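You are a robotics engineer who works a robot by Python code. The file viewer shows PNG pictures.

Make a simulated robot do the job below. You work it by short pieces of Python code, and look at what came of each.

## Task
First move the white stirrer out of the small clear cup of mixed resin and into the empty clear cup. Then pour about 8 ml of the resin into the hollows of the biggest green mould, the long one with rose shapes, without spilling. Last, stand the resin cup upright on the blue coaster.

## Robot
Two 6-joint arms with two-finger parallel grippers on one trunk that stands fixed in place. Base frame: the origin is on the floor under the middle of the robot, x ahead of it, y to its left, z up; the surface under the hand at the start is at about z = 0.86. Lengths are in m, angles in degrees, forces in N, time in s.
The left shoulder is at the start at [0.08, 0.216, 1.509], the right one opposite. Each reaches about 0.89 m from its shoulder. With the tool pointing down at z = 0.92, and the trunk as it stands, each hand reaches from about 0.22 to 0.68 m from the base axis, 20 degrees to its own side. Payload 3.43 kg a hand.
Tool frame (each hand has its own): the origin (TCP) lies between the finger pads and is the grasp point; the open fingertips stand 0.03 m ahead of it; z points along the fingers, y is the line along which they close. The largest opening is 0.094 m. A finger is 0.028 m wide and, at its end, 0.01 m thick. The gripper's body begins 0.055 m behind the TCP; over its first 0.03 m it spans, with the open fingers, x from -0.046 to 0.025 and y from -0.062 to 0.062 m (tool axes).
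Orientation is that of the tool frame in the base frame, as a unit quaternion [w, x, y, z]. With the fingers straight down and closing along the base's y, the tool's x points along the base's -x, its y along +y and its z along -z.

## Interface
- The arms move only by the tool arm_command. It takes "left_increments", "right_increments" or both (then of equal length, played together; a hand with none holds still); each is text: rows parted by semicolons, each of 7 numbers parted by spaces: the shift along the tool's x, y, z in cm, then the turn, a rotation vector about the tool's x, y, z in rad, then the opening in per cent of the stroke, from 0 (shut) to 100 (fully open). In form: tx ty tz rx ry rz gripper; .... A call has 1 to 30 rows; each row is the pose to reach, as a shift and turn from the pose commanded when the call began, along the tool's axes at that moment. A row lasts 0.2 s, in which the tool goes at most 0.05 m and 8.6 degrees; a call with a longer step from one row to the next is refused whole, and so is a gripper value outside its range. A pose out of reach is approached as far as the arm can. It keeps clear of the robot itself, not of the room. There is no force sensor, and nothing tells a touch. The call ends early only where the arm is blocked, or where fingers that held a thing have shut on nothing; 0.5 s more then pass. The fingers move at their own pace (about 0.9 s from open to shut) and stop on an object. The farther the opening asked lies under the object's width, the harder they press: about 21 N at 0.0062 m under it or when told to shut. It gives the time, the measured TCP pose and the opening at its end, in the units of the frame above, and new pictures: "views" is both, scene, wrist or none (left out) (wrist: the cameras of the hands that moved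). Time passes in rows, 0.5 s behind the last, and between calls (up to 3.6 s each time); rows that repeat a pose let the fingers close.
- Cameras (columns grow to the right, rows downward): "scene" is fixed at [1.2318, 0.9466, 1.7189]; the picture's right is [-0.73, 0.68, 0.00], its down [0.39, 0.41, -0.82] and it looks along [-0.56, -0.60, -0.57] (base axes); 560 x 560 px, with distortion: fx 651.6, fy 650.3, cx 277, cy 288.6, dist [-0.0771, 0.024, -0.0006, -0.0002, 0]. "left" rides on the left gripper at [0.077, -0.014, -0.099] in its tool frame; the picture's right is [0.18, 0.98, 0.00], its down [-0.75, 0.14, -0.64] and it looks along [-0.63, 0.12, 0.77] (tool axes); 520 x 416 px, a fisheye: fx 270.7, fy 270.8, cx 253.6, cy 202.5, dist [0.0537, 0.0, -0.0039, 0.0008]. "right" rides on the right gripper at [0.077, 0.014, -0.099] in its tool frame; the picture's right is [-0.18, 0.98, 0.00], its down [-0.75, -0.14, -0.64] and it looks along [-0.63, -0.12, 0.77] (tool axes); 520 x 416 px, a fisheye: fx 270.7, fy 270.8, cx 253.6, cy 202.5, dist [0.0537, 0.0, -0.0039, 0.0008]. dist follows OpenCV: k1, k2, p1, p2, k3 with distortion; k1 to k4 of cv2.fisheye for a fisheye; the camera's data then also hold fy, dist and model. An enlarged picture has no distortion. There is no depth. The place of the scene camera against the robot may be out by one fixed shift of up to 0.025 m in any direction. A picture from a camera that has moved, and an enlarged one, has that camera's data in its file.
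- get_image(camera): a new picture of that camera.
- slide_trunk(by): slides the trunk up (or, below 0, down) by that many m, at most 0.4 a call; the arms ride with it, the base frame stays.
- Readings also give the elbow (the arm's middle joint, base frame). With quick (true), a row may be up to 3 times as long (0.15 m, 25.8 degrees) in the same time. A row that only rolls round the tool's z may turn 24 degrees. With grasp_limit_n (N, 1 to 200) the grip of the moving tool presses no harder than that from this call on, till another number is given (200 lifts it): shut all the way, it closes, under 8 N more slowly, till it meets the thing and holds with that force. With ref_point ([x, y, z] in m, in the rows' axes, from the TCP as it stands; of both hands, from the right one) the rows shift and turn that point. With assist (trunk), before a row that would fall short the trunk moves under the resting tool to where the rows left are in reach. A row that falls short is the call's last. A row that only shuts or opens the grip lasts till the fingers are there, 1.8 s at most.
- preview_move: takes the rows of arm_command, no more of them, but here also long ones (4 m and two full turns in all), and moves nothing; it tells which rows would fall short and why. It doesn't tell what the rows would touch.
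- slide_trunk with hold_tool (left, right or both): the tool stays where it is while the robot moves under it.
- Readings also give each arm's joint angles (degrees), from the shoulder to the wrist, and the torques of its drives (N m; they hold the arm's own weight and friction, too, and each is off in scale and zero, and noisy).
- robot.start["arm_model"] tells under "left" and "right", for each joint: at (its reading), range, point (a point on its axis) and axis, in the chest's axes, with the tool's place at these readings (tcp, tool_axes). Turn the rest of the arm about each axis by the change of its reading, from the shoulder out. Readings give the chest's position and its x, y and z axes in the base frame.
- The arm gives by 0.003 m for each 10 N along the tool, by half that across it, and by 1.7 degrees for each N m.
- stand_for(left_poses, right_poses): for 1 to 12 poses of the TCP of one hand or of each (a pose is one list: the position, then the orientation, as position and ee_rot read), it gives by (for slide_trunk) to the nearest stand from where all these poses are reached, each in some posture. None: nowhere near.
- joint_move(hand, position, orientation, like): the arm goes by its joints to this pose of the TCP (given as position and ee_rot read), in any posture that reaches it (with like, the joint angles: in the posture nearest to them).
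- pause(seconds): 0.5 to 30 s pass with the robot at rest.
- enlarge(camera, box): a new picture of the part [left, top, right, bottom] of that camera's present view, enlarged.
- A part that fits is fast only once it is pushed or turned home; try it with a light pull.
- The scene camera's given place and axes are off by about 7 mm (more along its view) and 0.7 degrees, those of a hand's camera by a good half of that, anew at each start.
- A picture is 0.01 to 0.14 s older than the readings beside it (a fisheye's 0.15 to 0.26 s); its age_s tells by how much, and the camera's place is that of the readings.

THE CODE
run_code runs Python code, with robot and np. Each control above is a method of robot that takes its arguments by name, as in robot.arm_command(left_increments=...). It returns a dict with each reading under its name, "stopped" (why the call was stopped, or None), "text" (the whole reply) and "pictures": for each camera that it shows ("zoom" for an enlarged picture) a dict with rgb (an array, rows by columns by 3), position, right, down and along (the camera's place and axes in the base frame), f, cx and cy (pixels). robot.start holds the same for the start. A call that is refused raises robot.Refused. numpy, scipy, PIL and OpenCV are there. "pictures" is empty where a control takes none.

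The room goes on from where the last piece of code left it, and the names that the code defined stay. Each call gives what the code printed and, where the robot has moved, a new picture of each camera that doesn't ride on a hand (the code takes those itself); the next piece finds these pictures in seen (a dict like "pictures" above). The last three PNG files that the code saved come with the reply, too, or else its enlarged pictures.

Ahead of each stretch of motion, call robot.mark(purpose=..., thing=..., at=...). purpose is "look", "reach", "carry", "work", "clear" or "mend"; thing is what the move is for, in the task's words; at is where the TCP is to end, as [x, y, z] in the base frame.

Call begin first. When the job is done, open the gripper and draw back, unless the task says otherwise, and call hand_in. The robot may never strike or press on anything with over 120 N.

Request:
begin()

```text
The code runs in /workdir/runs/start0.
t: 0.0
left_position: [0.5814, 0.2555, 1.0918]
left_ee_rot: [0.0, -0.001, 1.0, 0.0]
left_opening: 0.0939
left_joint angles: [4.6, 27.1, 0.0, 86.6, 0.0, -113.7, -4.6]
left_joint torques: [0.03, 17.13, 0.78, 8.22, -0.01, -0.01, 0.06]
left_elbow: [0.2748, 0.233, 1.2038]
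right_position: [0.6262, -0.1909, 1.092]
right_ee_rot: [0.0, 0.0, 1.0, 0.0]
right_opening: 0.0939
right_joint angles: [-2.7, 34.1, 0.0, 74.7, 0.0, -108.8, 2.7]
right_joint torques: [-0.07, 21.77, -1.1, 10.12, 0.0, 0.27, 0.16]
right_elbow: [0.3159, -0.2076, 1.2297]
trunk travel left (down, up): [-0.84, 0.0]
chest position: [0.0002, 0.0008, 1.5082]
chest axes: [[1.0, 0.0, -0.0003], [0.0, 1.0, 0.0], [0.0003, 0.0, 1.0]]
at 0 s; pictures: scene
```

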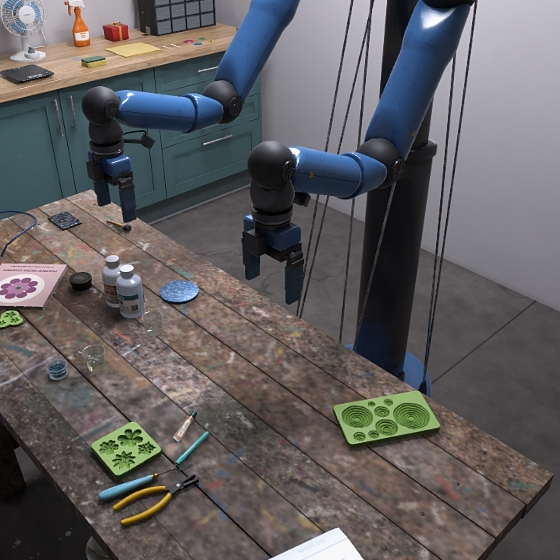

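```python
from PIL import Image
print(robot.start.keys())
print(robot.start['arm_model'])
sc=robot.start['pictures']['scene']
print({k:v for k,v in sc.items() if k!='rgb'})
def save(p,name,scale=1):
    im=Image.fromarray(np.asarray(p['rgb']).astype(np.uint8))
    if scale!=1: im=im.resize((int(im.width*scale),int(im.height*scale)),Image.LANCZOS)
    im.save(name)
z=robot.enlarge(camera='scene',box=[30,240,210,420]); print(z['text']); save(z['pictures']['zoom'],'z1.png')
L=robot.get_image(camera='left'); R=robot.get_image(camera='right')
save(L['pictures']['left'],'l.png',2);save(R['pictures']['right'],'r.png',2)
print({k:v for k,v in L['pictures']['left'].items() if k!='rgb'})
print({k:v for k,v in z['pictures']['zoom'].items() if k!='rgb'})
```

```text
dict_keys(['stopped', 'text', 't', 'left_position', 'left_ee_rot', 'left_opening', 'left_joint angles', 'left_joint torques', 'left_elbow', 'right_position', 'right_ee_rot', 'right_opening', 'right_joint angles', 'right_joint torques', 'right_elbow', 'trunk travel left (down, up)', 'chest position', 'chest axes', 'pictures', 'arm_model'])
{'left': {'at': [4.65, 27.08, 0.0, 86.61, 0.0, -113.69, -4.65], 'range': [[-107.0, 107.0], [-66.0, 124.0], [0.0, 0.0], [2.0, 147.0], [-164.0, 164.0], [-115.0, 115.0], [-172.0, 172.0]], 'point': [[0.0795, 0.2156, 0.1021], [0.0795, 0.2156, 0.0002], [0.1289, 0.2196, -0.0966], [0.2769, 0.2316, -0.3056], [0.3845, 0.2404, -0.2986], [0.5816, 0.2564, -0.2118], [0.5816, 0.2564, -0.2818]], 'axis': [[-0.0003, 0.0, 1.0], [0.081, -0.9967, 0.0], [0.0, 0.0, 0.0], [0.081, -0.9967, 0.0], [-0.9126, -0.0742, -0.402], [0.081, -0.9967, 0.0], [-0.0002, -0.0001, 1.0]], 'slides': [False, False, False, False, False, False, False], 'tcp': [0.5816, 0.2564, -0.4168], 'tool_axes': [[-1.0, 0.0, -0.0002], [0.0, 1.0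, 0.0001], [0.0002, 0.0001, -1.0]]}, 'right': {'at': [-2.69, 34.12, 0.0, 74.65, 0.0, -108.77, 2.69], 'range': [[-107.0, 107.0], [-66.0, 124.0], [0.0, 0.0], [2.0, 147.0], [-164.0, 164.0], [-115.0, 115.0], [-172.0, 172.0]], 'point': [[0.0795, -0.2157, 0.1021], [0.0795, -0.2157, 0.0002], [0.1405, -0.2128, -0.0898], [0.3133, -0.2047, -0.279], [0.4213, -0.1996, -0.2813], [0.6255, -0.19, -0.2118], [0.6255, -0.19, -0.2818]], 'axis': [[0.0003, 0.0, -1.0], [0.047, -0.9989, 0.0], [0.0, 0.0, 0.0], [0.047, -0.9989, 0.0], [0.9457, 0.0445, 0.3221], [0.047, -0.9989, 0.0001], [0.0003, 0.0, -1.0]], 'slides': [False, False, False, False, False, False, False], 'tcp': [0.6256, -0.19, -0.4168], 'tool_axes': [[-1.0, 0.0, -0.0003], [0.0, 1.0, 0.0], [0.0003, 0.0, -1.0]]}}
{'position': array([1.2318, 0.9466, 1.7189]), 'right': array([-0.7321,  0.6812,  0.    ]), 'down': array([ 0.3854,  0.4142, -0.8245]), 'along': array([-0.5617, -0.6036, -0.5658]), 'f': 651.6, 'cx': 277.0, 'cy': 288.6, 'fy': 650.3, 'dist': array([-0.0771,  0.024 , -0.0006, -0.0002,  0.    ]), 'model': 'radial', 'age_s': 0.035}
3.05 times; it has an f, cx and cy of its own
{'position': array([0.5059, 0.2417, 1.1914]), 'right': array([-0.1846,  0.9828,  0.0013]), 'down': array([0.7545, 0.141 , 0.641 ]), 'along': array([ 0.6298,  0.1193, -0.7675]), 'f': 270.7, 'cx': 253.6, 'cy': 202.5, 'fy': 270.8, 'dist': array([ 0.0537,  0.    , -0.0039,  0.0008]), 'model': 'fisheye', 'age_s': 0.226}
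{'position': array([1.2318, 0.9466, 1.7189]), 'right': array([-0.7321,  0.6812,  0.    ]), 'down': array([ 0.3854,  0.4142, -0.8245]), 'along': array([-0.5617, -0.6036, -0.5658]), 'f': 1990.2, 'cx': 764.7, 'cy': 150.9, 'age_s': 0.035}
at 0 s; pictures: z1.png, l.png, r.png
```

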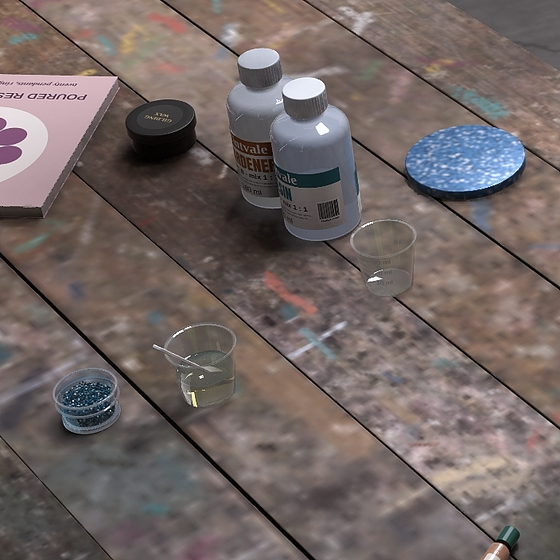

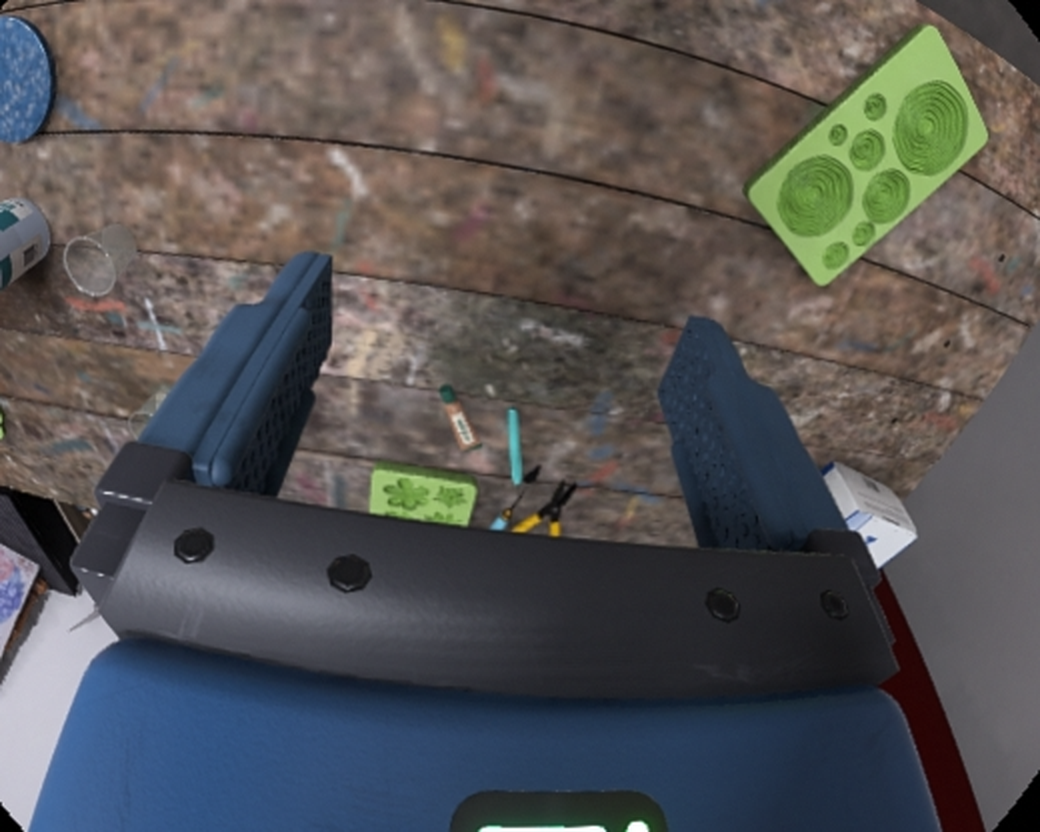

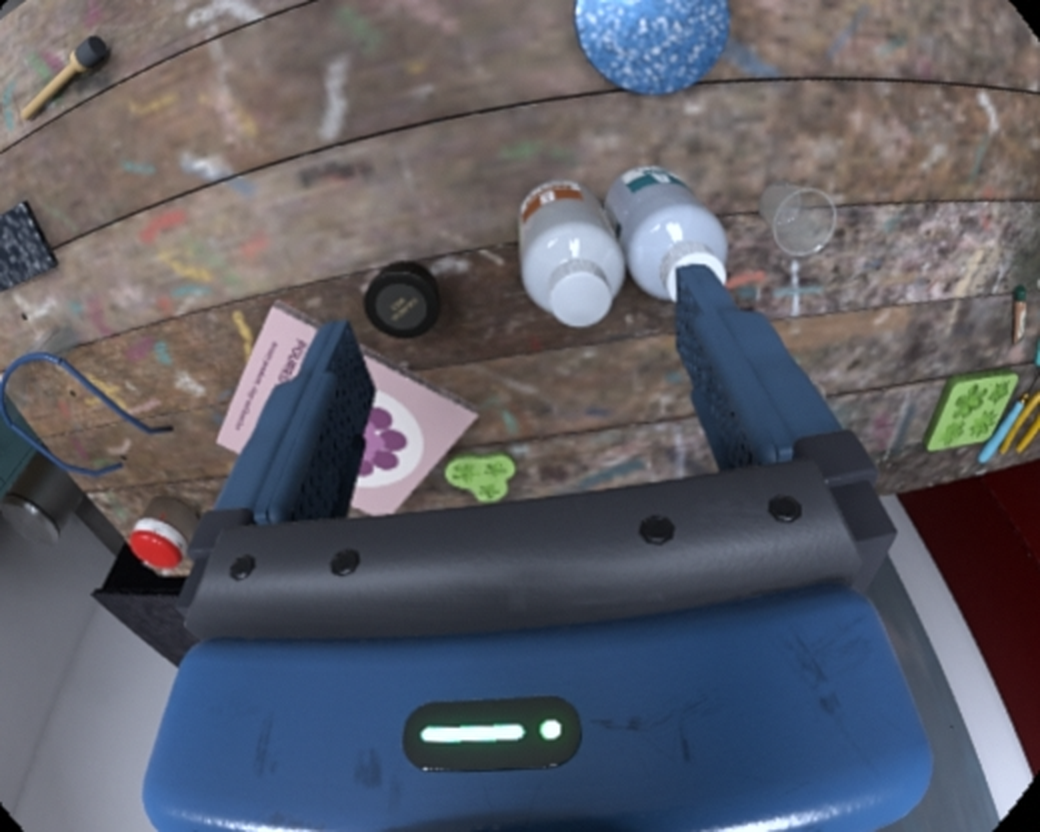

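```python
import cv2
from scipy.spatial.transform import Rotation as Rot
def ray(p,u,v):
    m=p.get('model')
    K=np.array([[p['f'],0,p['cx']],[0,p.get('fy',p['f']),p['cy']],[0,0,1.]])
    pt=np.array([[[u,v]]],float)
    if m=='fisheye': x,y=cv2.fisheye.undistortPoints(pt,K,np.array(p['dist'],float))[0,0]
    elif m=='radial': x,y=cv2.undistortPoints(pt,K,np.array(p['dist'],float))[0,0]
    else: x,y=(u-K[0,2])/K[0,0],(v-K[1,2])/K[1,1]
    d=x*np.array(p['right'])+y*np.array(p['down'])+np.array(p['along'])
    return np.array(p['position']),d/np.linalg.norm(d)
def onz(p,u,v,z):
    o,d=ray(p,u,v); return o+d*(z-o[2])/d[2]
def proj(p,P):
    P=np.atleast_2d(P)-np.array(p['position'])
    c=np.stack([P@np.array(p['right']),P@np.array(p['down']),P@np.array(p['along'])],1)
    K=np.array([[p['f'],0,p['cx']],[0,p.get('fy',p['f']),p['cy']],[0,0,1.]])
    m=p.get('model')
    if m=='fisheye': return cv2.fisheye.projectPoints(c[None],np.zeros(3),np.zeros(3),K,np.array(p['dist'],float))[0][0]
    d=np.array(p['dist'],float) if m=='radial' else np.zeros(5)
    return cv2.projectPoints(c,np.zeros(3),np.zeros(3),K,d)[0][:,0]
def tri(*obs):
    A=np.zeros((3,3));b=np.zeros(3);rs=[ray(*o) for o in obs]
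    for o,d in rs:
        M=np.eye(3)-np.outer(d,d);A+=M;b+=M@o
    X=np.linalg.solve(A,b)
    return X,[float(np.linalg.norm(np.cross(X-o,d))) for o,d in rs]
np.set_printoptions(precision=4,suppress=True)
def zoom(cam,box,name,scale=1.6):
    p=robot.enlarge(camera=cam,box=box)['pictures']['zoom']; save(p,name,scale); return p
L0=L['pictures']['left'];R0=R['pictures']['right']
zA=zoom('scene',[62,330,122,390],'a.png')
zB=zoom('scene',[122,295,182,355],'b.png')
zM=zoom('scene',[325,360,450,485],'m.png')
print(zA['rgb'].shape)
```

```text
(560, 560, 3)
at 0 s; pictures: a.png, b.png, m.png
```

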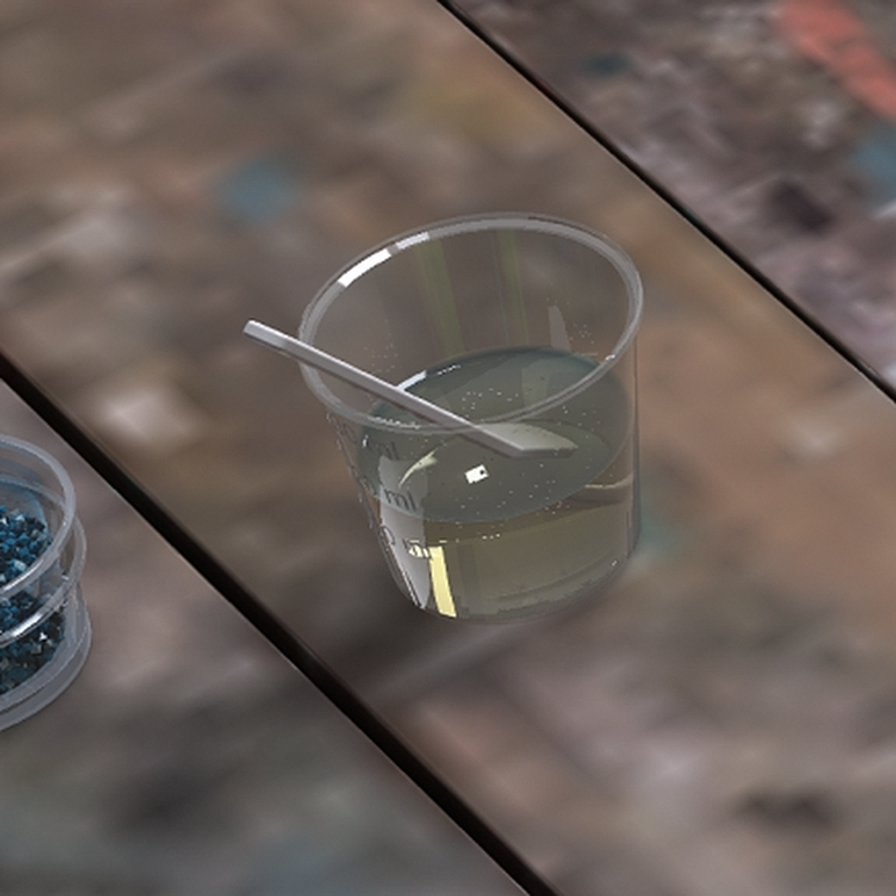

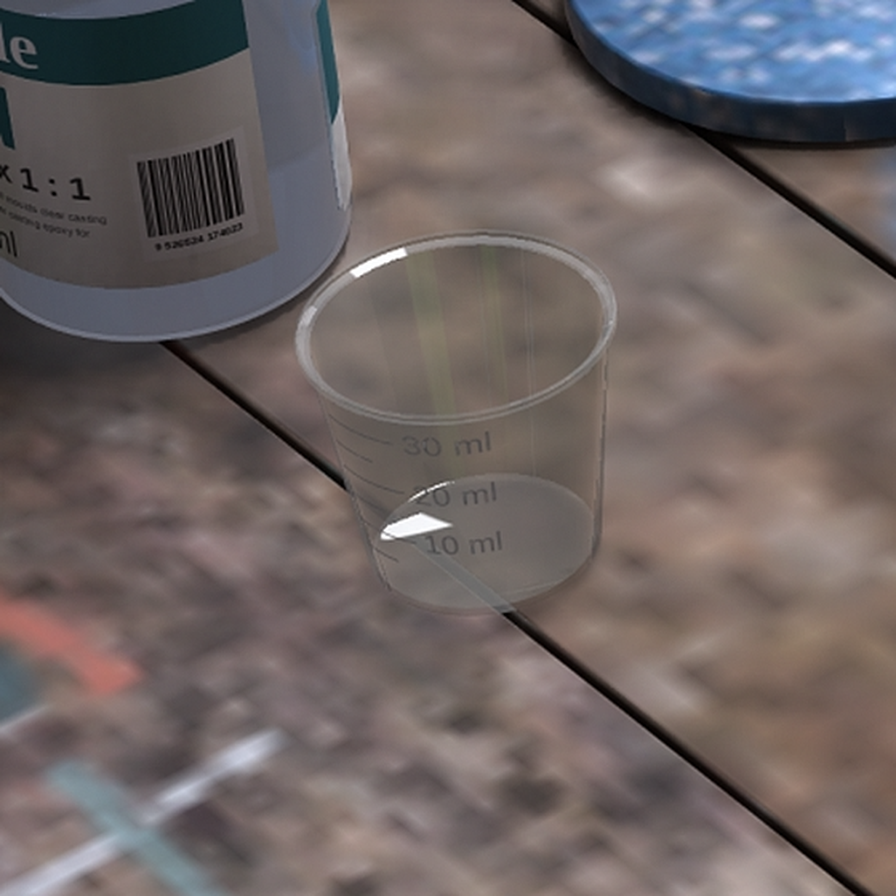

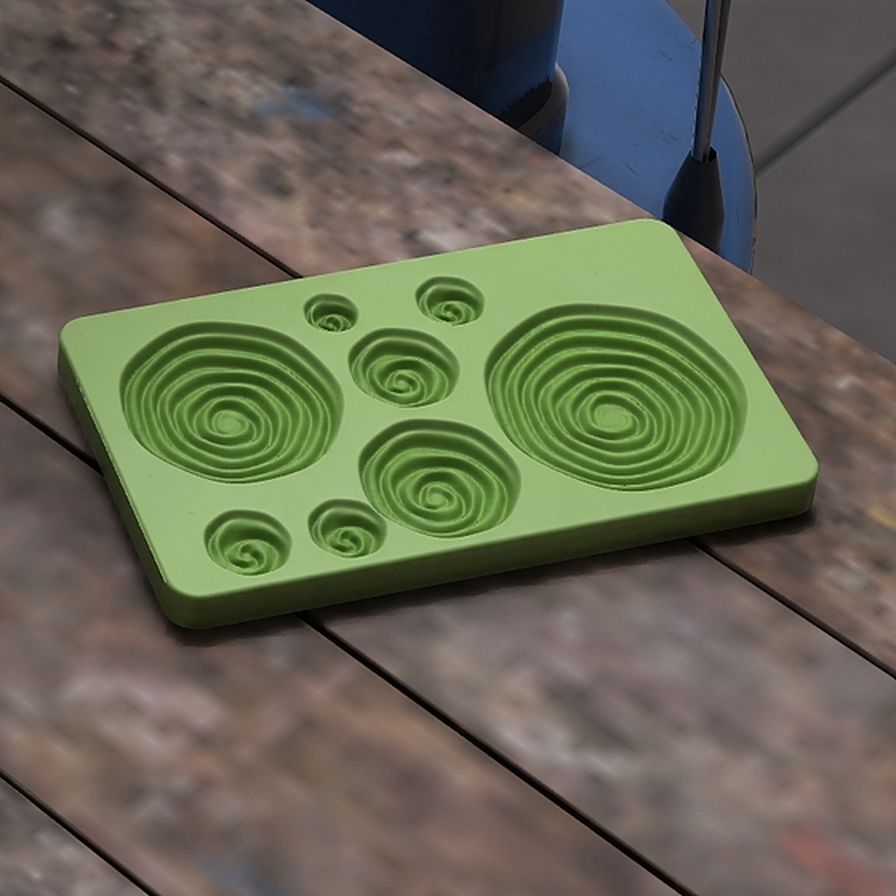

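```python
zLM=zoom('left',[365,5,505,145],'lm.png',1.8)
zLB=zoom('left',[0,85,150,235],'lb.png',1.8)
zRB=zoom('right',[360,70,440,150],'rb.png',1.8)
print(zLM['rgb'].shape)
for p in (zLM,zLB,zRB): print({k:v for k,v in p.items() if k!='rgb'})
```

```text
(520, 520, 3)
{'position': array([0.5059, 0.2417, 1.1914]), 'right': array([-0.1846,  0.9828,  0.0013]), 'down': array([0.7545, 0.141 , 0.641 ]), 'along': array([ 0.6298,  0.1193, -0.7675]), 'f': 449.1, 'cx': -196.9, 'cy': 591.9, 'age_s': 0.226}
{'position': array([0.5059, 0.2417, 1.1914]), 'right': array([-0.1846,  0.9828,  0.0013]), 'down': array([0.7545, 0.141 , 0.641 ]), 'along': array([ 0.6298,  0.1193, -0.7675]), 'f': 539.6, 'cx': 736.1, 'cy': 386.5, 'age_s': 0.226}
{'position': array([ 0.5495, -0.176 ,  1.189 ]), 'right': array([ 0.1852,  0.9827, -0.0002]), 'down': array([ 0.7541, -0.1419,  0.6413]), 'along': array([ 0.6301, -0.1189, -0.7673]), 'f': 1152.1, 'cx': -479.1, 'cy': 732.8, 'age_s': 0.223}
at 0 s; pictures: lm.png, lb.png, rb.png
```

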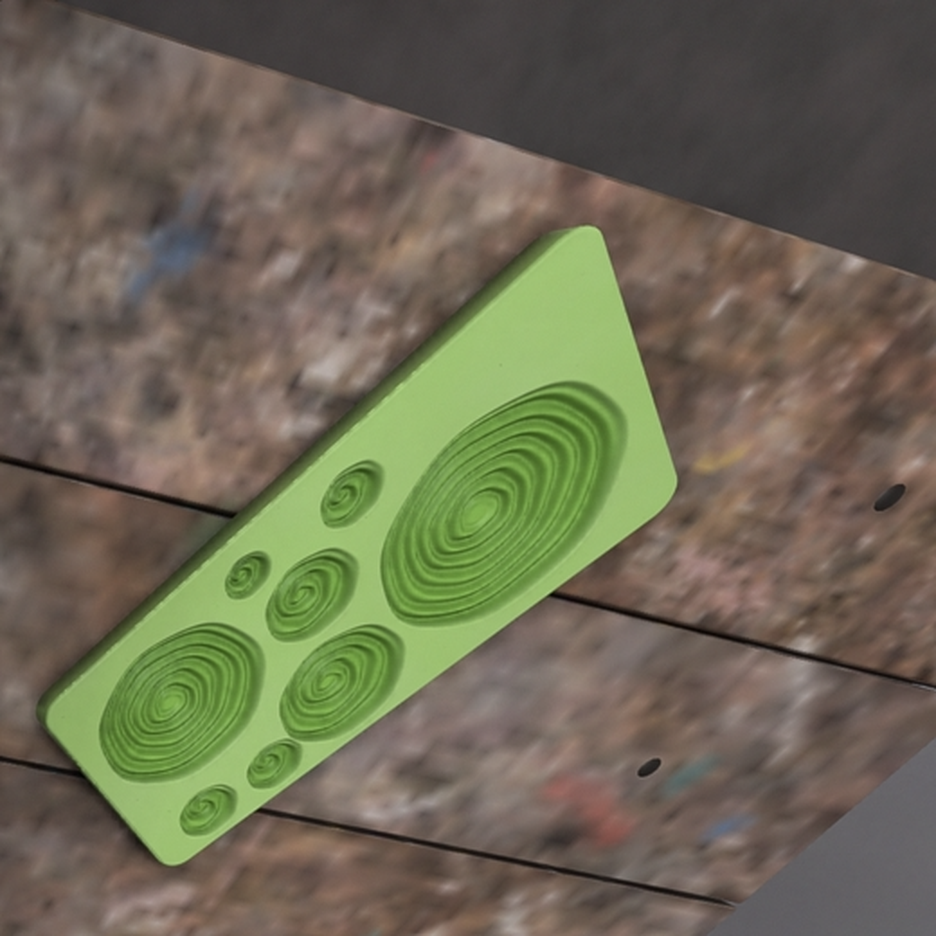

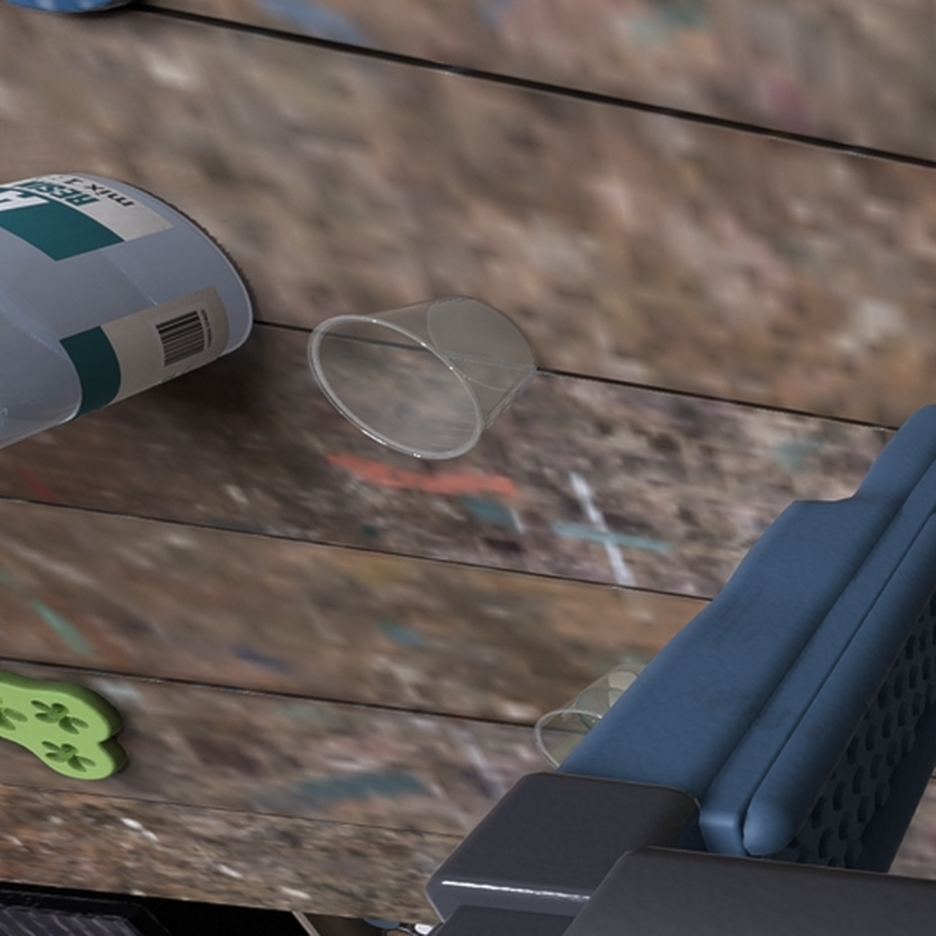

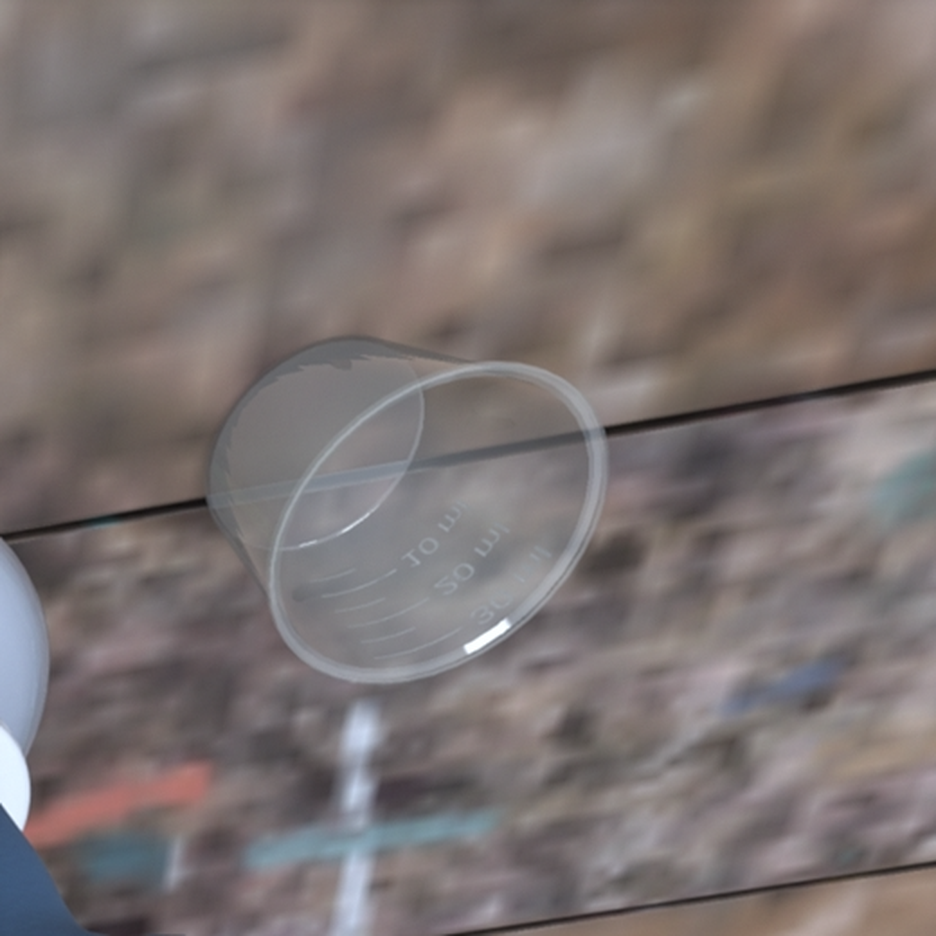

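```python
def o(p,u,v,s): return (p,(u+.5)/s-.5,(v+.5)/s-.5)
F={'cross':((608,538),(358,838),(155,825)),'rim':((396,386),(439,522),(456,327)),'base':((481,346),(316,443),(490,545))}
for k,(a,b,c) in F.items():
    X,e=tri(o(zLB,*a,1.8),o(zRB,*b,1.8)); print(k,X,e,'scene at that z',onz(*o(zB,*c,1.6),X[2]), tri(o(zLB,*a,1.8),o(zRB,*b,1.8),o(zB,*c,1.6)))
M={'big':((478,516),(612,416)),'big2':((170,702),(230,421)),'mid':((328,682),(436,497)),'c1':((598,227),(662,219)),'c2':((678,488),(821,474)),'c3':((170,867),(176,599)),'c4':((43,716),(57,323))}
for k,(a,b) in M.items():
    print(k,tri(o(zLM,*a,1.8),o(zM,*b,1.6)),onz(*o(zLM,*a,1.8),0.87),onz(*o(zM,*b,1.6),0.87))
for z in (0.86,):
    print('resin base',onz(*o(zA,518,545,1.6),z), 'rim',onz(*o(zA,471,321,1.6),z+0.04))
    for n,uv in dict(coaster=(179,291),glitter=(58,373),resinb=(133,310),hard=(116,300),sqmould=(126,448),tube=(185,427),knife=(192,448)).items(): print(n,onz(sc,*uv,z))
```

```text
cross [0.7522 0.0013 0.8584] [0.000679559271244388, 0.0006795592712443922] scene at that z [ 0.7489 -0.0094  0.8584] (array([ 0.7512, -0.0003,  0.8618]), [0.00352676985888103, 0.0002955429144753421, 0.0037213935182095854])
rim [ 0.6778 -0.0188  0.8993] [0.0018936348270057644, 0.0018936348270056284] scene at that z [ 0.6809 -0.0287  0.8993] (array([ 0.6796, -0.0214,  0.9003]), [0.004345943301862884, 0.0023968445657183758, 0.005363631437616745])
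base [ 0.6793 -0.0187  0.8607] [0.0017536273133615717, 0.0017536273133612747] scene at that z [ 0.6808 -0.0275  0.8607] (array([ 0.6804, -0.0207,  0.8622]), [0.0039017667079630403, 0.0016448002966012404, 0.0044191250121825695])
big (array([0.4911, 0.51  , 0.8743]), [0.005614265114951262, 0.005614265114951037]) [0.4863 0.5184 0.87  ] [0.4938 0.5065 0.87  ]
big2 (array([0.5621, 0.446 , 0.8729]), [0.0064602163246468315, 0.006460216324646902]) [0.5579 0.4528 0.87  ] [0.5661 0.4415 0.87  ]
mid (array([0.5448, 0.4979, 0.8741]), [0.006218859823268032, 0.006218859823268208]) [0.5407 0.5063 0.87  ] [0.5481 0.4936 0.87  ]
c1 (array([0.4317, 0.4798, 0.8839]), [0.0060409566849941535, 0.006040956684994115]) [0.4227 0.4956 0.87  ] [0.426  0.4713 0.87  ]
c2 (array([0.4737, 0.5601, 0.8803]), [0.0057144443842628775, 0.0057144443842628125]) [0.4678 0.576  0.87  ] [0.4715 0.5544 0.87  ]
c3 (array([0.6204, 0.4802, 0.879 ]), [0.007005463914364456, 0.00700546391436442]) [0.6188 0.4927 0.87  ] [0.6204 0.4717 0.87  ]
c4 (array([0.5743, 0.398 , 0.88  ]), [0.006952801553192387, 0.006952801553192167]) [0.5713 0.4082 0.87  ] [0.5728 0.3879 0.87  ]
resin base [ 0.8304 -0.0128  0.86  ] rim [ 0.8307 -0.0123  0.9   ]
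coaster [ 0.5524 -0.1174  0.86  ]
glitter [ 0.897  -0.0481  0.86  ]
resinb [ 0.672  -0.1266  0.86  ]
hard [ 0.6795 -0.1861  0.86  ]
sqmould [0.9024 0.2097 0.86  ]
tube [0.7975 0.2388 0.86  ]
knife [0.818  0.2869 0.86  ]
at 0 s; pictures: none, as the robot has not moved
```

```python
zG=zoom('scene',[220,195,330,305],'g.png')
zG2=zoom('scene',[65,115,175,225],'g2.png')
zA2=zoom('scene',[74,338,110,374],'a2.png')
```

```text
at 0 s; pictures: g.png, g2.png, a2.png
```

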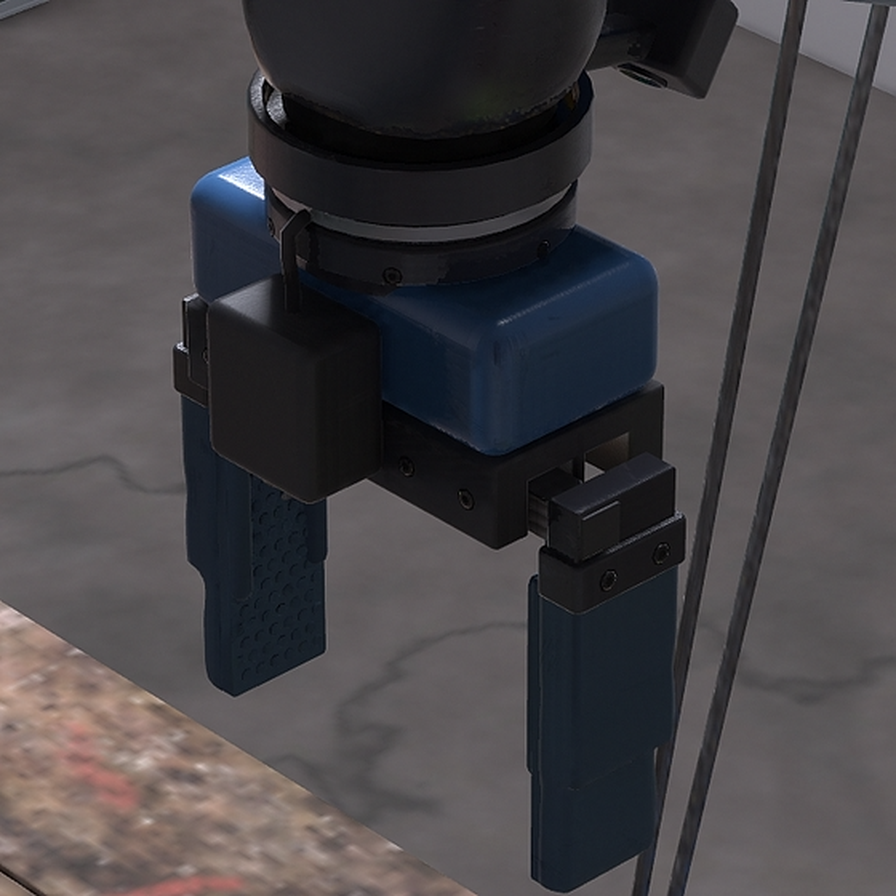

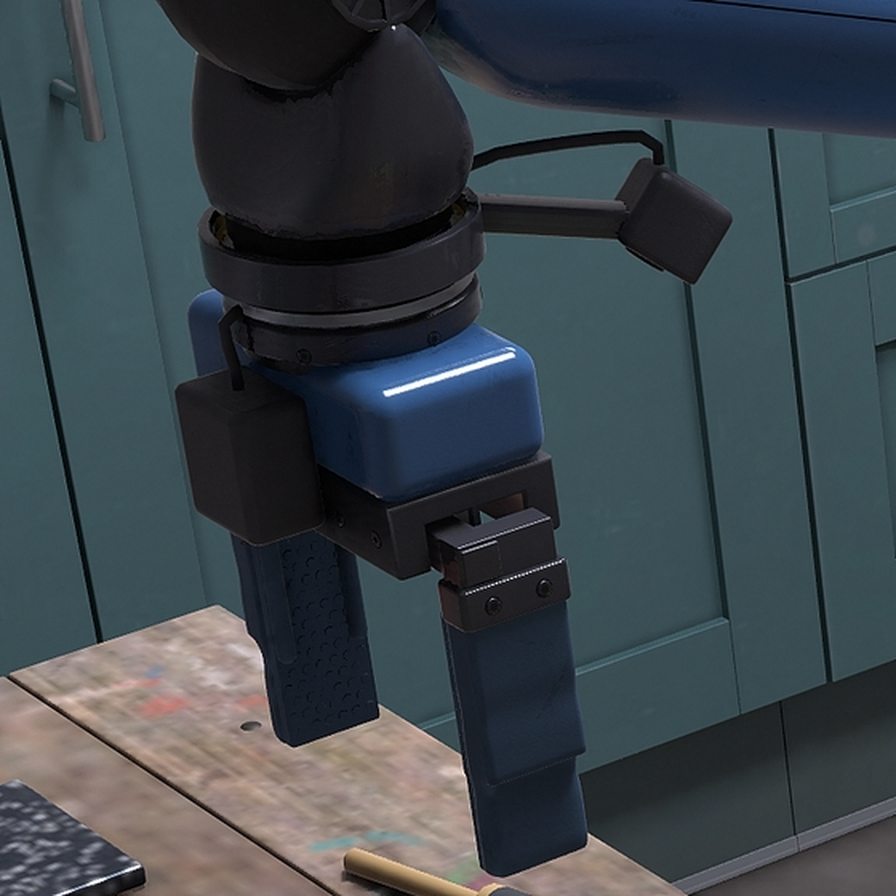

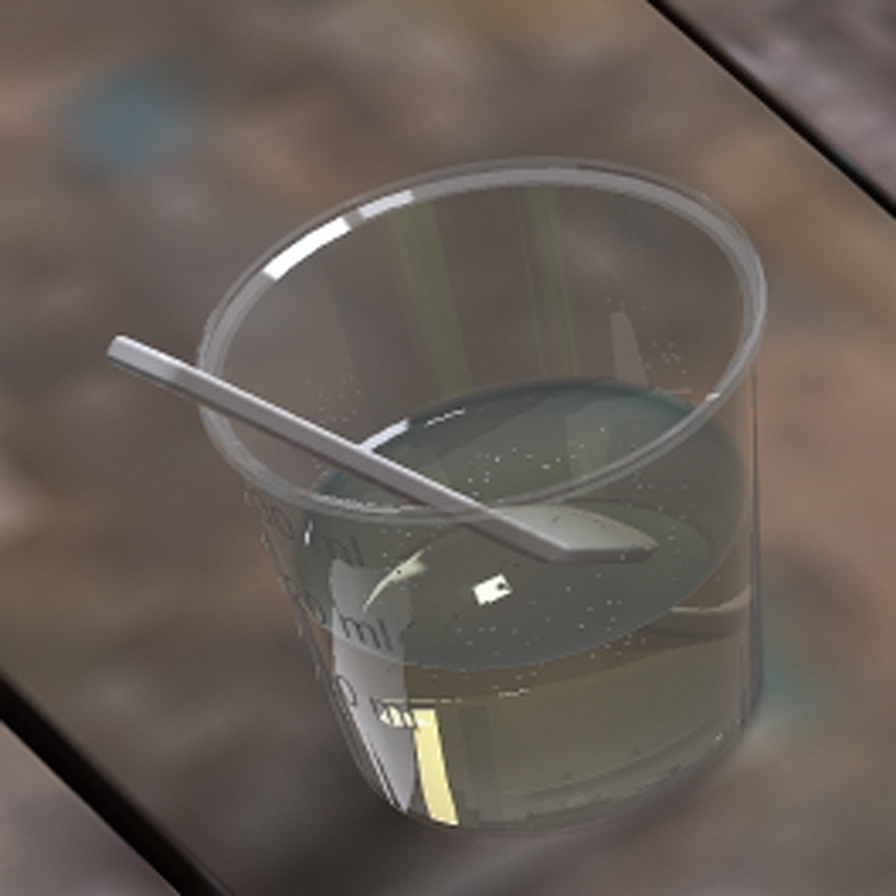

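```python
from scipy.optimize import least_squares
from PIL import ImageDraw
SOFF=np.array([-0.002,0.010,0.0])
def sfix(p):
    q=dict(p); q['position']=np.array(p['position'])+SOFF; return q
def circ(c,r,n=120,R=np.eye(3)):
    a=np.linspace(0,2*np.pi,n); return np.array(c)+r*(np.stack([np.cos(a),np.sin(a),0*a],1)@R.T)
def fitcirc(p,pts,s,z):
    P=np.array([onz(*o(p,u,v,s),z) for u,v in pts])[:,:2]
    r=least_squares(lambda x:np.linalg.norm(P-x[:2],axis=1)-x[2],[*P.mean(0),.02]); return r.x,np.abs(r.fun).max()
def overlay(p,curves,name,s=1.6):
    im=Image.fromarray(np.asarray(p['rgb']).astype(np.uint8)); im=im.resize((int(im.width*s),int(im.height*s)),Image.LANCZOS); d=ImageDraw.Draw(im)
    for c,col in curves:
        uv=(proj(p,c)+.5)*s-.5
        for u,v in uv: d.ellipse([u-1,v-1,u+1,v+1],fill=col)
    im.save(name)
A2=sfix(zA2);B=sfix(zB)
rimpts=[(198,378),(230,292),(330,207),(450,163),(550,156),(680,182),(750,240),(768,295),(740,378),(640,462),(500,514),(400,524),(280,503),(215,440)]
print('resin rim',fitcirc(A2,rimpts,1.6,0.899))
print('empty rim',fitcirc(B,[(296,345),(330,282),(400,243),(480,230),(560,245),(618,308),(590,366),(520,408),(430,424),(340,403)],1.6,0.899))
for z in (0.858,0.859,0.86,0.861):print('empty base',z,fitcirc(B,[(400,508),(450,483),(510,474),(570,490),(602,535),(575,582),(520,607),(460,614),(405,600),(382,570)],1.6,z))
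for z in (0.877,0.879,0.881,0.883):print('liq',z,fitcirc(A2,[(330,478),(440,405),(570,378),(680,400),(748,490),(715,570),(620,638),(460,668),(340,640),(295,560)],1.6,z))
print('rim R',fitcirc(zRB,[(268,595),(300,485),(380,400),(490,361),(570,388),(609,465),(575,565),(480,655),(385,684),(305,660)],1.8,0.899))
print('base R',fitcirc(zRB,[(208,480),(235,405),(300,350),(360,338),(424,410),(400,480),(340,530),(285,549)],1.8,0.859))
for z in (0.899,0.9,0.901): print('contact',z,onz(*o(A2,217,394,1.6),z))
for z in (0.905,0.907,0.909,0.912): print('top',z,onz(*o(A2,113,346,1.6),z))
for z in (0.879,0.881): print('entry',z,onz(*o(A2,530,542,1.6),z))
```

```text
resin rim (array([ 0.8283, -0.0036,  0.0228]), np.float64(0.0006659505068310409))
empty rim (array([ 0.6784, -0.0192,  0.0225]), np.float64(0.0002918478214066107))
empty base 0.858 (array([ 0.677 , -0.021 ,  0.0162]), np.float64(0.0005232768442831152))
empty base 0.859 (array([ 0.6776, -0.0199,  0.0162]), np.float64(0.000522669018899885))
empty base 0.86 (array([ 0.6783, -0.0188,  0.0161]), np.float64(0.0005220611935718121))
empty base 0.861 (array([ 0.6789, -0.0176,  0.0161]), np.float64(0.000521453368199391))
liq 0.877 (array([ 0.8271, -0.006 ,  0.0181]), np.float64(0.00032192384330427884))
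liq 0.879 (array([ 0.828 , -0.0037,  0.0181]), np.float64(0.0003211590877364931))
liq 0.881 (array([ 0.829 , -0.0015,  0.018 ]), np.float64(0.0003203943321388146))
liq 0.883 (array([0.83  , 0.0008, 0.018 ]), np.float64(0.00031962958240856765))
rim R (array([ 0.6812, -0.0184,  0.0219]), np.float64(0.0005187632164731192))
base R (array([ 0.6824, -0.0174,  0.0156]), np.float64(0.0002782188640825904))
contact 0.899 [ 0.8475 -0.0117  0.899 ]
contact 0.9 [ 0.848  -0.0105  0.9   ]
contact 0.901 [ 0.8484 -0.0093  0.901 ]
top 0.905 [ 0.8534 -0.0156  0.905 ]
top 0.907 [ 0.8544 -0.0132  0.907 ]
top 0.909 [ 0.8553 -0.0108  0.909 ]
top 0.912 [ 0.8567 -0.0073  0.912 ]
entry 0.879 [ 0.8288 -0.0012  0.879 ]
entry 0.881 [0.8297 0.0011 0.881 ]
at 0 s; pictures: none, as the robot has not moved
```

```python
def RT(az,t):
    az,t=np.radians([az,t]); z=np.array([np.sin(t)*np.cos(az),np.sin(t)*np.sin(az),-np.cos(t)]); y=np.array([-np.sin(az),np.cos(az),0]); return np.stack([np.cross(y,z),y,z],1)
def q(R): x,y,z,w=Rot.from_matrix(R).as_quat(); return [w,x,y,z]
def Rq(qq): w,x,y,z=qq; return Rot.from_quat([x,y,z,w]).as_matrix()
ST=dict(robot.start)
def pose(h='left'): return np.array(ST[h+'_position'],float),Rq(ST[h+'_ee_rot'])
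def azt(R): 
    az=np.degrees(np.arctan2(-R[0,1],R[1,1])); f=np.array([np.cos(np.radians(az)),np.sin(np.radians(az)),0]); return az,np.degrees(np.arctan2(R[:,2]@f,-R[2,2])),np.degrees(np.arcsin(R[2,1]))
def rows(h,W):
    p0,R0=pose(h); out=[]
    for p,R,g in W:
        d=R0.T@(np.array(p)-p0)*100; r=Rot.from_matrix(R0.T@R).as_rotvec()
        out.append(' '.join(f'{v:.5f}' for v in [*d,*r])+f' {g:.2f}')
    return '; '.join(out)
def upd(r):
    ST.update({k:v for k,v in r.items() if k!='pictures'})
    p,R=pose(); print('t',ST['t'],'stopped',r['stopped'],'L',p,np.round(azt(R),2),'open',ST['left_opening'],'j',ST['left_joint angles'],'trunk',ST['trunk travel left (down, up)']); return r
def go(left=None,right=None,**kw):
    a={}
    if left: a['left_increments']=rows('left',left)
    if right: a['right_increments']=rows('right',right)
    return upd(robot.arm_command(**a,**kw))
def ease(n): return (1-np.cos(np.pi*np.arange(1,n+1)/n))/2
def seg(p0,R0,p1,R1,g0,g1,n,ctrl=()):
    from math import comb
    C=[np.array(c,float) for c in [p0,*ctrl,p1]];k=len(C)-1; rv=Rot.from_matrix(R0.T@R1).as_rotvec()
    return [(sum(comb(k,i)*s**i*(1-s)**(k-i)*C[i] for i in range(k+1)),R0@Rot.from_rotvec(rv*s).as_matrix(),g0+(g1-g0)*s) for s in ease(n)]
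def P7(p,R): return [float(v) for v in [*p,*q(R)]]
Rs=RT(-20,48); ps=np.array([0.853,-0.012,0.905])-Rs@np.array([0.009,0,0.022])
Rc=RT(-28,52); pc=np.array([0.828,-0.003,0.899])-Rc@np.array([0,0,0.012])
print(ps,pc)
for n,ls in dict(stir=[P7(ps,Rs)],cup=[P7(pc,Rc)],drop=[P7(ps+[-0.149,-0.016,0],Rs)],pour=[P7([0.48,0.51,0.935],RT(35,-14)),P7([0.47,0.5,0.945],RT(35,52))],coaster=[P7([0.545,-0.10,0.912],RT(-30,52))]).items():
    print(n,robot.stand_for(left_poses=ls)['text'])
print(robot.stand_for(left_poses=[P7(ps,Rs)],right_poses=[P7([0.63,-0.30,1.092],RT(-8,48))])['text'])
```

```text
[ 0.8433 -0.0085  0.9264] [0.8197 0.0014 0.9064]
stir by: -0.4
cup by: -0.4
drop by: -0.3
pour by: -0.1
coaster by: -0.1
by: None
at 0 s; pictures: scene
```

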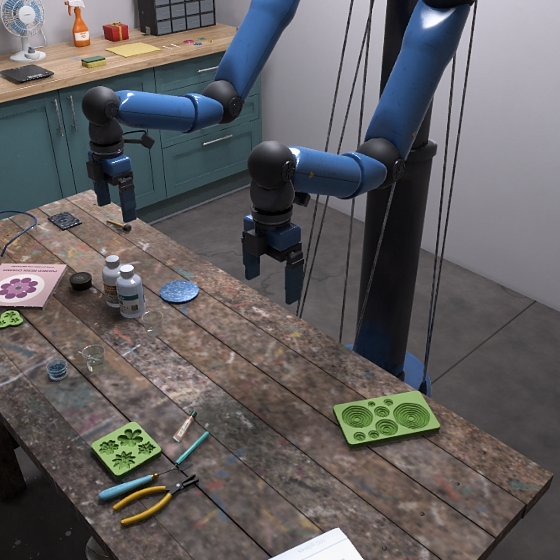

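```python
AM=robot.start['arm_model']; CH=np.array(robot.start['chest position'])
def fk(h,j,tr=0):
    m=AM[h]; T=np.eye(4); pts=[]
    for i in range(7):
        a=np.array(m['axis'][i]);p=np.array(m['point'][i]); pts.append(T[:3,:3]@p+T[:3,3])
        if np.linalg.norm(a)<.5: continue
        Rm=Rot.from_rotvec(a/np.linalg.norm(a)*np.radians(j[i]-m['at'][i])).as_matrix(); S=np.eye(4);S[:3,:3]=Rm;S[:3,3]=p-Rm@p;T=T@S
    off=CH+[0,0,tr]
    return T[:3,:3]@np.array(m['tcp'])+T[:3,3]+off,T[:3,:3]@np.array(m['tool_axes']).T,np.array(pts)+off
def ik(h,p,R,tr=0,j0=None):
    j0=np.array(AM[h]['at'] if j0 is None else j0,float)
    def f(j):
        P,Q,_=fk(h,j,tr); return np.r_[(P-p)*10,Rot.from_matrix(R.T@Q).as_rotvec(),j[2]*.01]
    r=least_squares(f,j0); return np.round(r.x,1),round(float(np.linalg.norm(r.fun[:3])/10),4),fk(h,r.x,tr)[2][3]
for tr in (-0.24,-0.28,-0.32):
    print(tr)
    for n,(h,p,R) in dict(stir=('left',ps,Rs),cup=('left',pc,Rc),drop=('left',ps+[-0.149,-0.016,0],Rs),mould0=('left',[0.47,0.5,0.96],RT(35,52)),pre=('left',[0.76,0.03,1.06],Rs),right=('right',[0.66,-0.31,1.092],RT(-9,55))).items(): print(' ',n,*ik(h,np.array(p),R,tr))
    print(robot.preview_move(left_increments=rows('left',[(ps+[0,0,-tr],Rs,30),(pc+[0,0,-tr],Rc,30),(ps+[-0.149,-0.016,-tr],Rs,30)]),right_increments=rows('right',[([0.66,-0.31,1.092-tr],RT(-9,55),100)]*3))['text'])
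for tr in (-0.05,-0.08,-0.12): print(tr,ik('left',np.array([0.48,0.51,0.935]),RT(35,-14),tr),ik('left',np.array([0.545,-0.10,0.912]),RT(-30,52),tr))
```

```text
-0.24
  stir [-15.6  58.2   0.   30.3   5.1 -40.7  -6.8] 0.0 [0.3952 0.1285 1.1088]
  cup [-13.1  48.   -0.   44.9  17.2 -43.2 -22. ] 0.0 [0.3663 0.1496 1.0536]
  drop [-21.8  28.1   0.   86.3  -1.5 -66.4   1.8] 0.0 [0.2684 0.1408 0.9661]
  mould0 [ 36.5   2.9  -0.  127.6   1.2 -78.5  -1.2] 0.0 [0.1242 0.2492 0.9083]
  pre [-14.   44.1  -0.   83.3   4.5 -79.5  -4.8] 0.0 [0.3502 0.1488 1.0339]
  right [  9.4  29.1   0.  116.1   0.4 -90.3  -0.3] 0.0 [ 0.2856 -0.2491  0.9698]
every row is in reach
-0.28
  stir [-15.6  57.    0.   39.8   4.4 -49.   -5.8] 0.0 [0.3921 0.1294 1.0624]
  cup [-13.1  48.   -0.   52.1  15.3 -50.1 -19.3] 0.0 [0.3662 0.1497 1.0134]
  drop [-21.8  30.4   0.   90.1  -1.4 -72.5   1.6] 0.0 [0.2796 0.1364 0.9345]
  mould0 [ 36.5   7.2   0.  131.1   1.2 -86.4  -1. ] 0.0 [0.1459 0.2653 0.8735]
  pre [-14.   47.7   0.   84.3   4.5 -84.2  -4.4] 0.0 [0.364  0.1453 1.0119]
  right [  9.4  34.2  -0.  116.9   0.4 -96.1  -0.2] 0.0 [ 0.3108 -0.2533  0.9494]
every row is in reach
-0.32
  stir [-15.6  57.8  -0.   45.5   4.  -55.4  -5.3] 0.0 [0.3942 0.1288 1.0266]
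  cup [-13.1  49.1   0.   57.2  14.1 -56.1 -17.3] 0.0 [0.37   0.1488 0.9789]
  drop [-21.8  33.3   0.   93.   -1.4 -78.3   1.5] 0.0 [0.293  0.131  0.9057]
  mould0 [ 36.5  12.4  -0.  133.9   1.2 -94.3  -0.9] 0.0 [0.1715 0.2842 0.8424]
  pre [-14.   51.7  -0.   84.6   4.4 -88.5  -4.1] 0.0 [0.3781 0.1418 0.9931]
  right [   9.4   39.6   -0.   116.9    0.4 -101.6   -0.2] 0.0 [ 0.336  -0.2575  0.933 ]
every row is in reach
-0.05 (array([  36.2,   33.1,   -0. ,   56.2,   -0.3, -103.3,   -1.2]), 0.0, array([0.2646, 0.3514, 1.175 ])) (array([-35.9,   8.3,   0. ,  76.3,  -8.6, -33. ,  10.9]), 0.0, array([0.1519, 0.1642, 1.1051]))
-0.08 (array([  36.2,   32.6,   -0. ,   62.4,   -0.3, -109. ,   -1.2]), 0.0, array([0.2626, 0.3499, 1.143 ])) (array([-35.9,   7.5,  -0. ,  82.8,  -7.5, -38.6,   9.5]), 0.0, array([0.1478, 0.1672, 1.0739]))
-0.12 (array([  36.2,   32.8,    0. ,   69.2,   -0.3, -116. ,   -1.3]), 0.0, array([0.2636, 0.3506, 1.104 ])) (array([-35.9,   7.2,   0. ,  90.3,  -6.5, -45.8,   8.2]), 0.0, array([0.1462, 0.1683, 1.0334]))
at 0 s; pictures: scene
```

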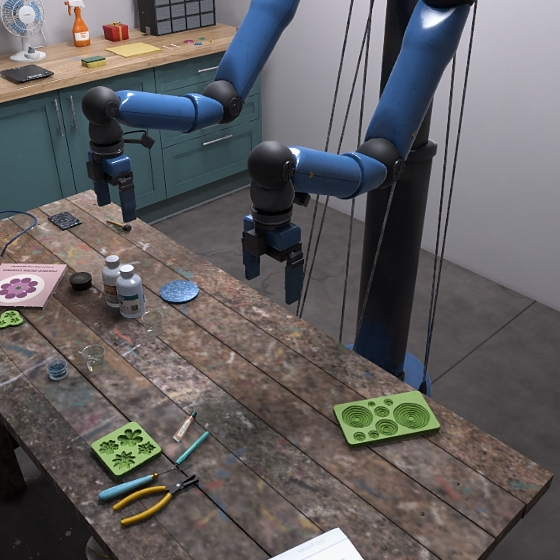

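```python
robot.mark(purpose='reach',thing='white stirrer',at=[float(v) for v in ps])
pl,Rl=pose('left');pr,Rr=pose('right')
WL=seg(pl,Rl,[0.755,0.03,1.05],RT(-20,40),100,40,13)
WR=seg(pr,Rr,[0.66,-0.31,1.092],RT(-9,55),100,100,13)
r=go(WL,WR)
L1=robot.get_image(camera='left')['pictures']['left']
if not r['stopped']:
    r=upd(robot.slide_trunk(by=-0.245,hold_tool='both')); print(r['text'])
L2=robot.get_image(camera='left')['pictures']['left']; save(L2,'l.png',2)
def zoomat(cam,P,half,name,scale=None):
    p=sfix(sc) if cam=='scene' else robot.get_image(camera=cam)['pictures'][cam]
    u,v=proj(p,np.array(P,float))[0]; H,W=p['rgb'].shape[:2]
    u=int(np.clip(u,half,W-half));v=int(np.clip(v,half,H-half))
    z=zoom(cam,[u-half,v-half,u+half,v+half],name,scale or (1.6 if cam=='scene' else 1.8))
    return sfix(z) if cam=='scene' else z
z2=zoomat('left',[0.833,-0.005,0.885],45,'z.png')
```

```text
t 3.1 stopped None L [0.7555 0.0293 1.0495] [-20.    39.9   -0.09] open 0.0379 j [-14.3, 38.0, 0.0, 51.8, 4.8, -50.1, -7.3] trunk [-0.84, 0.0]
t 7.2 stopped None L [0.7555 0.0298 1.0499] [-19.89  39.91  -0.13] open 0.0379 j [-14.3, 47.5, 0.0, 79.1, 3.7, -86.8, -4.5] trunk [-0.595, 0.245]
t: 7.2
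left_position: [0.7555, 0.0298, 1.0499]
left_ee_rot: [0.336, 0.162, 0.926, -0.06]
left_opening: 0.0379
left_joint angles: [-14.3, 47.5, 0.0, 79.1, 3.7, -86.8, -4.5]
left_joint torques: [-0.41, 21.54, 0.92, 8.44, 0.07, 0.92, 0.09]
left_elbow: [0.3657, 0.1449, 1.0495]
right_position: [0.6601, -0.3095, 1.0917]
right_ee_rot: [0.46, 0.07, 0.884, -0.035]
right_opening: 0.0939
right_joint angles: [9.3, 29.3, 0.0, 116.3, 0.4, -90.6, 0.0]
right_joint torques: [-0.32, 18.38, -1.22, 8.62, 0.06, 1.62, 0.05]
right_elbow: [0.2864, -0.2504, 0.9655]
trunk travel left (down, up): [-0.595, 0.245]
chest position: [0.0002, -0.0005, 1.2655]
chest axes: [[1.0, 0.0, -0.0004], [0.0, 1.0, 0.0001], [0.0004, -0.0001, 1.0]]
at 7 s; pictures: scene, l.png, z.png
```

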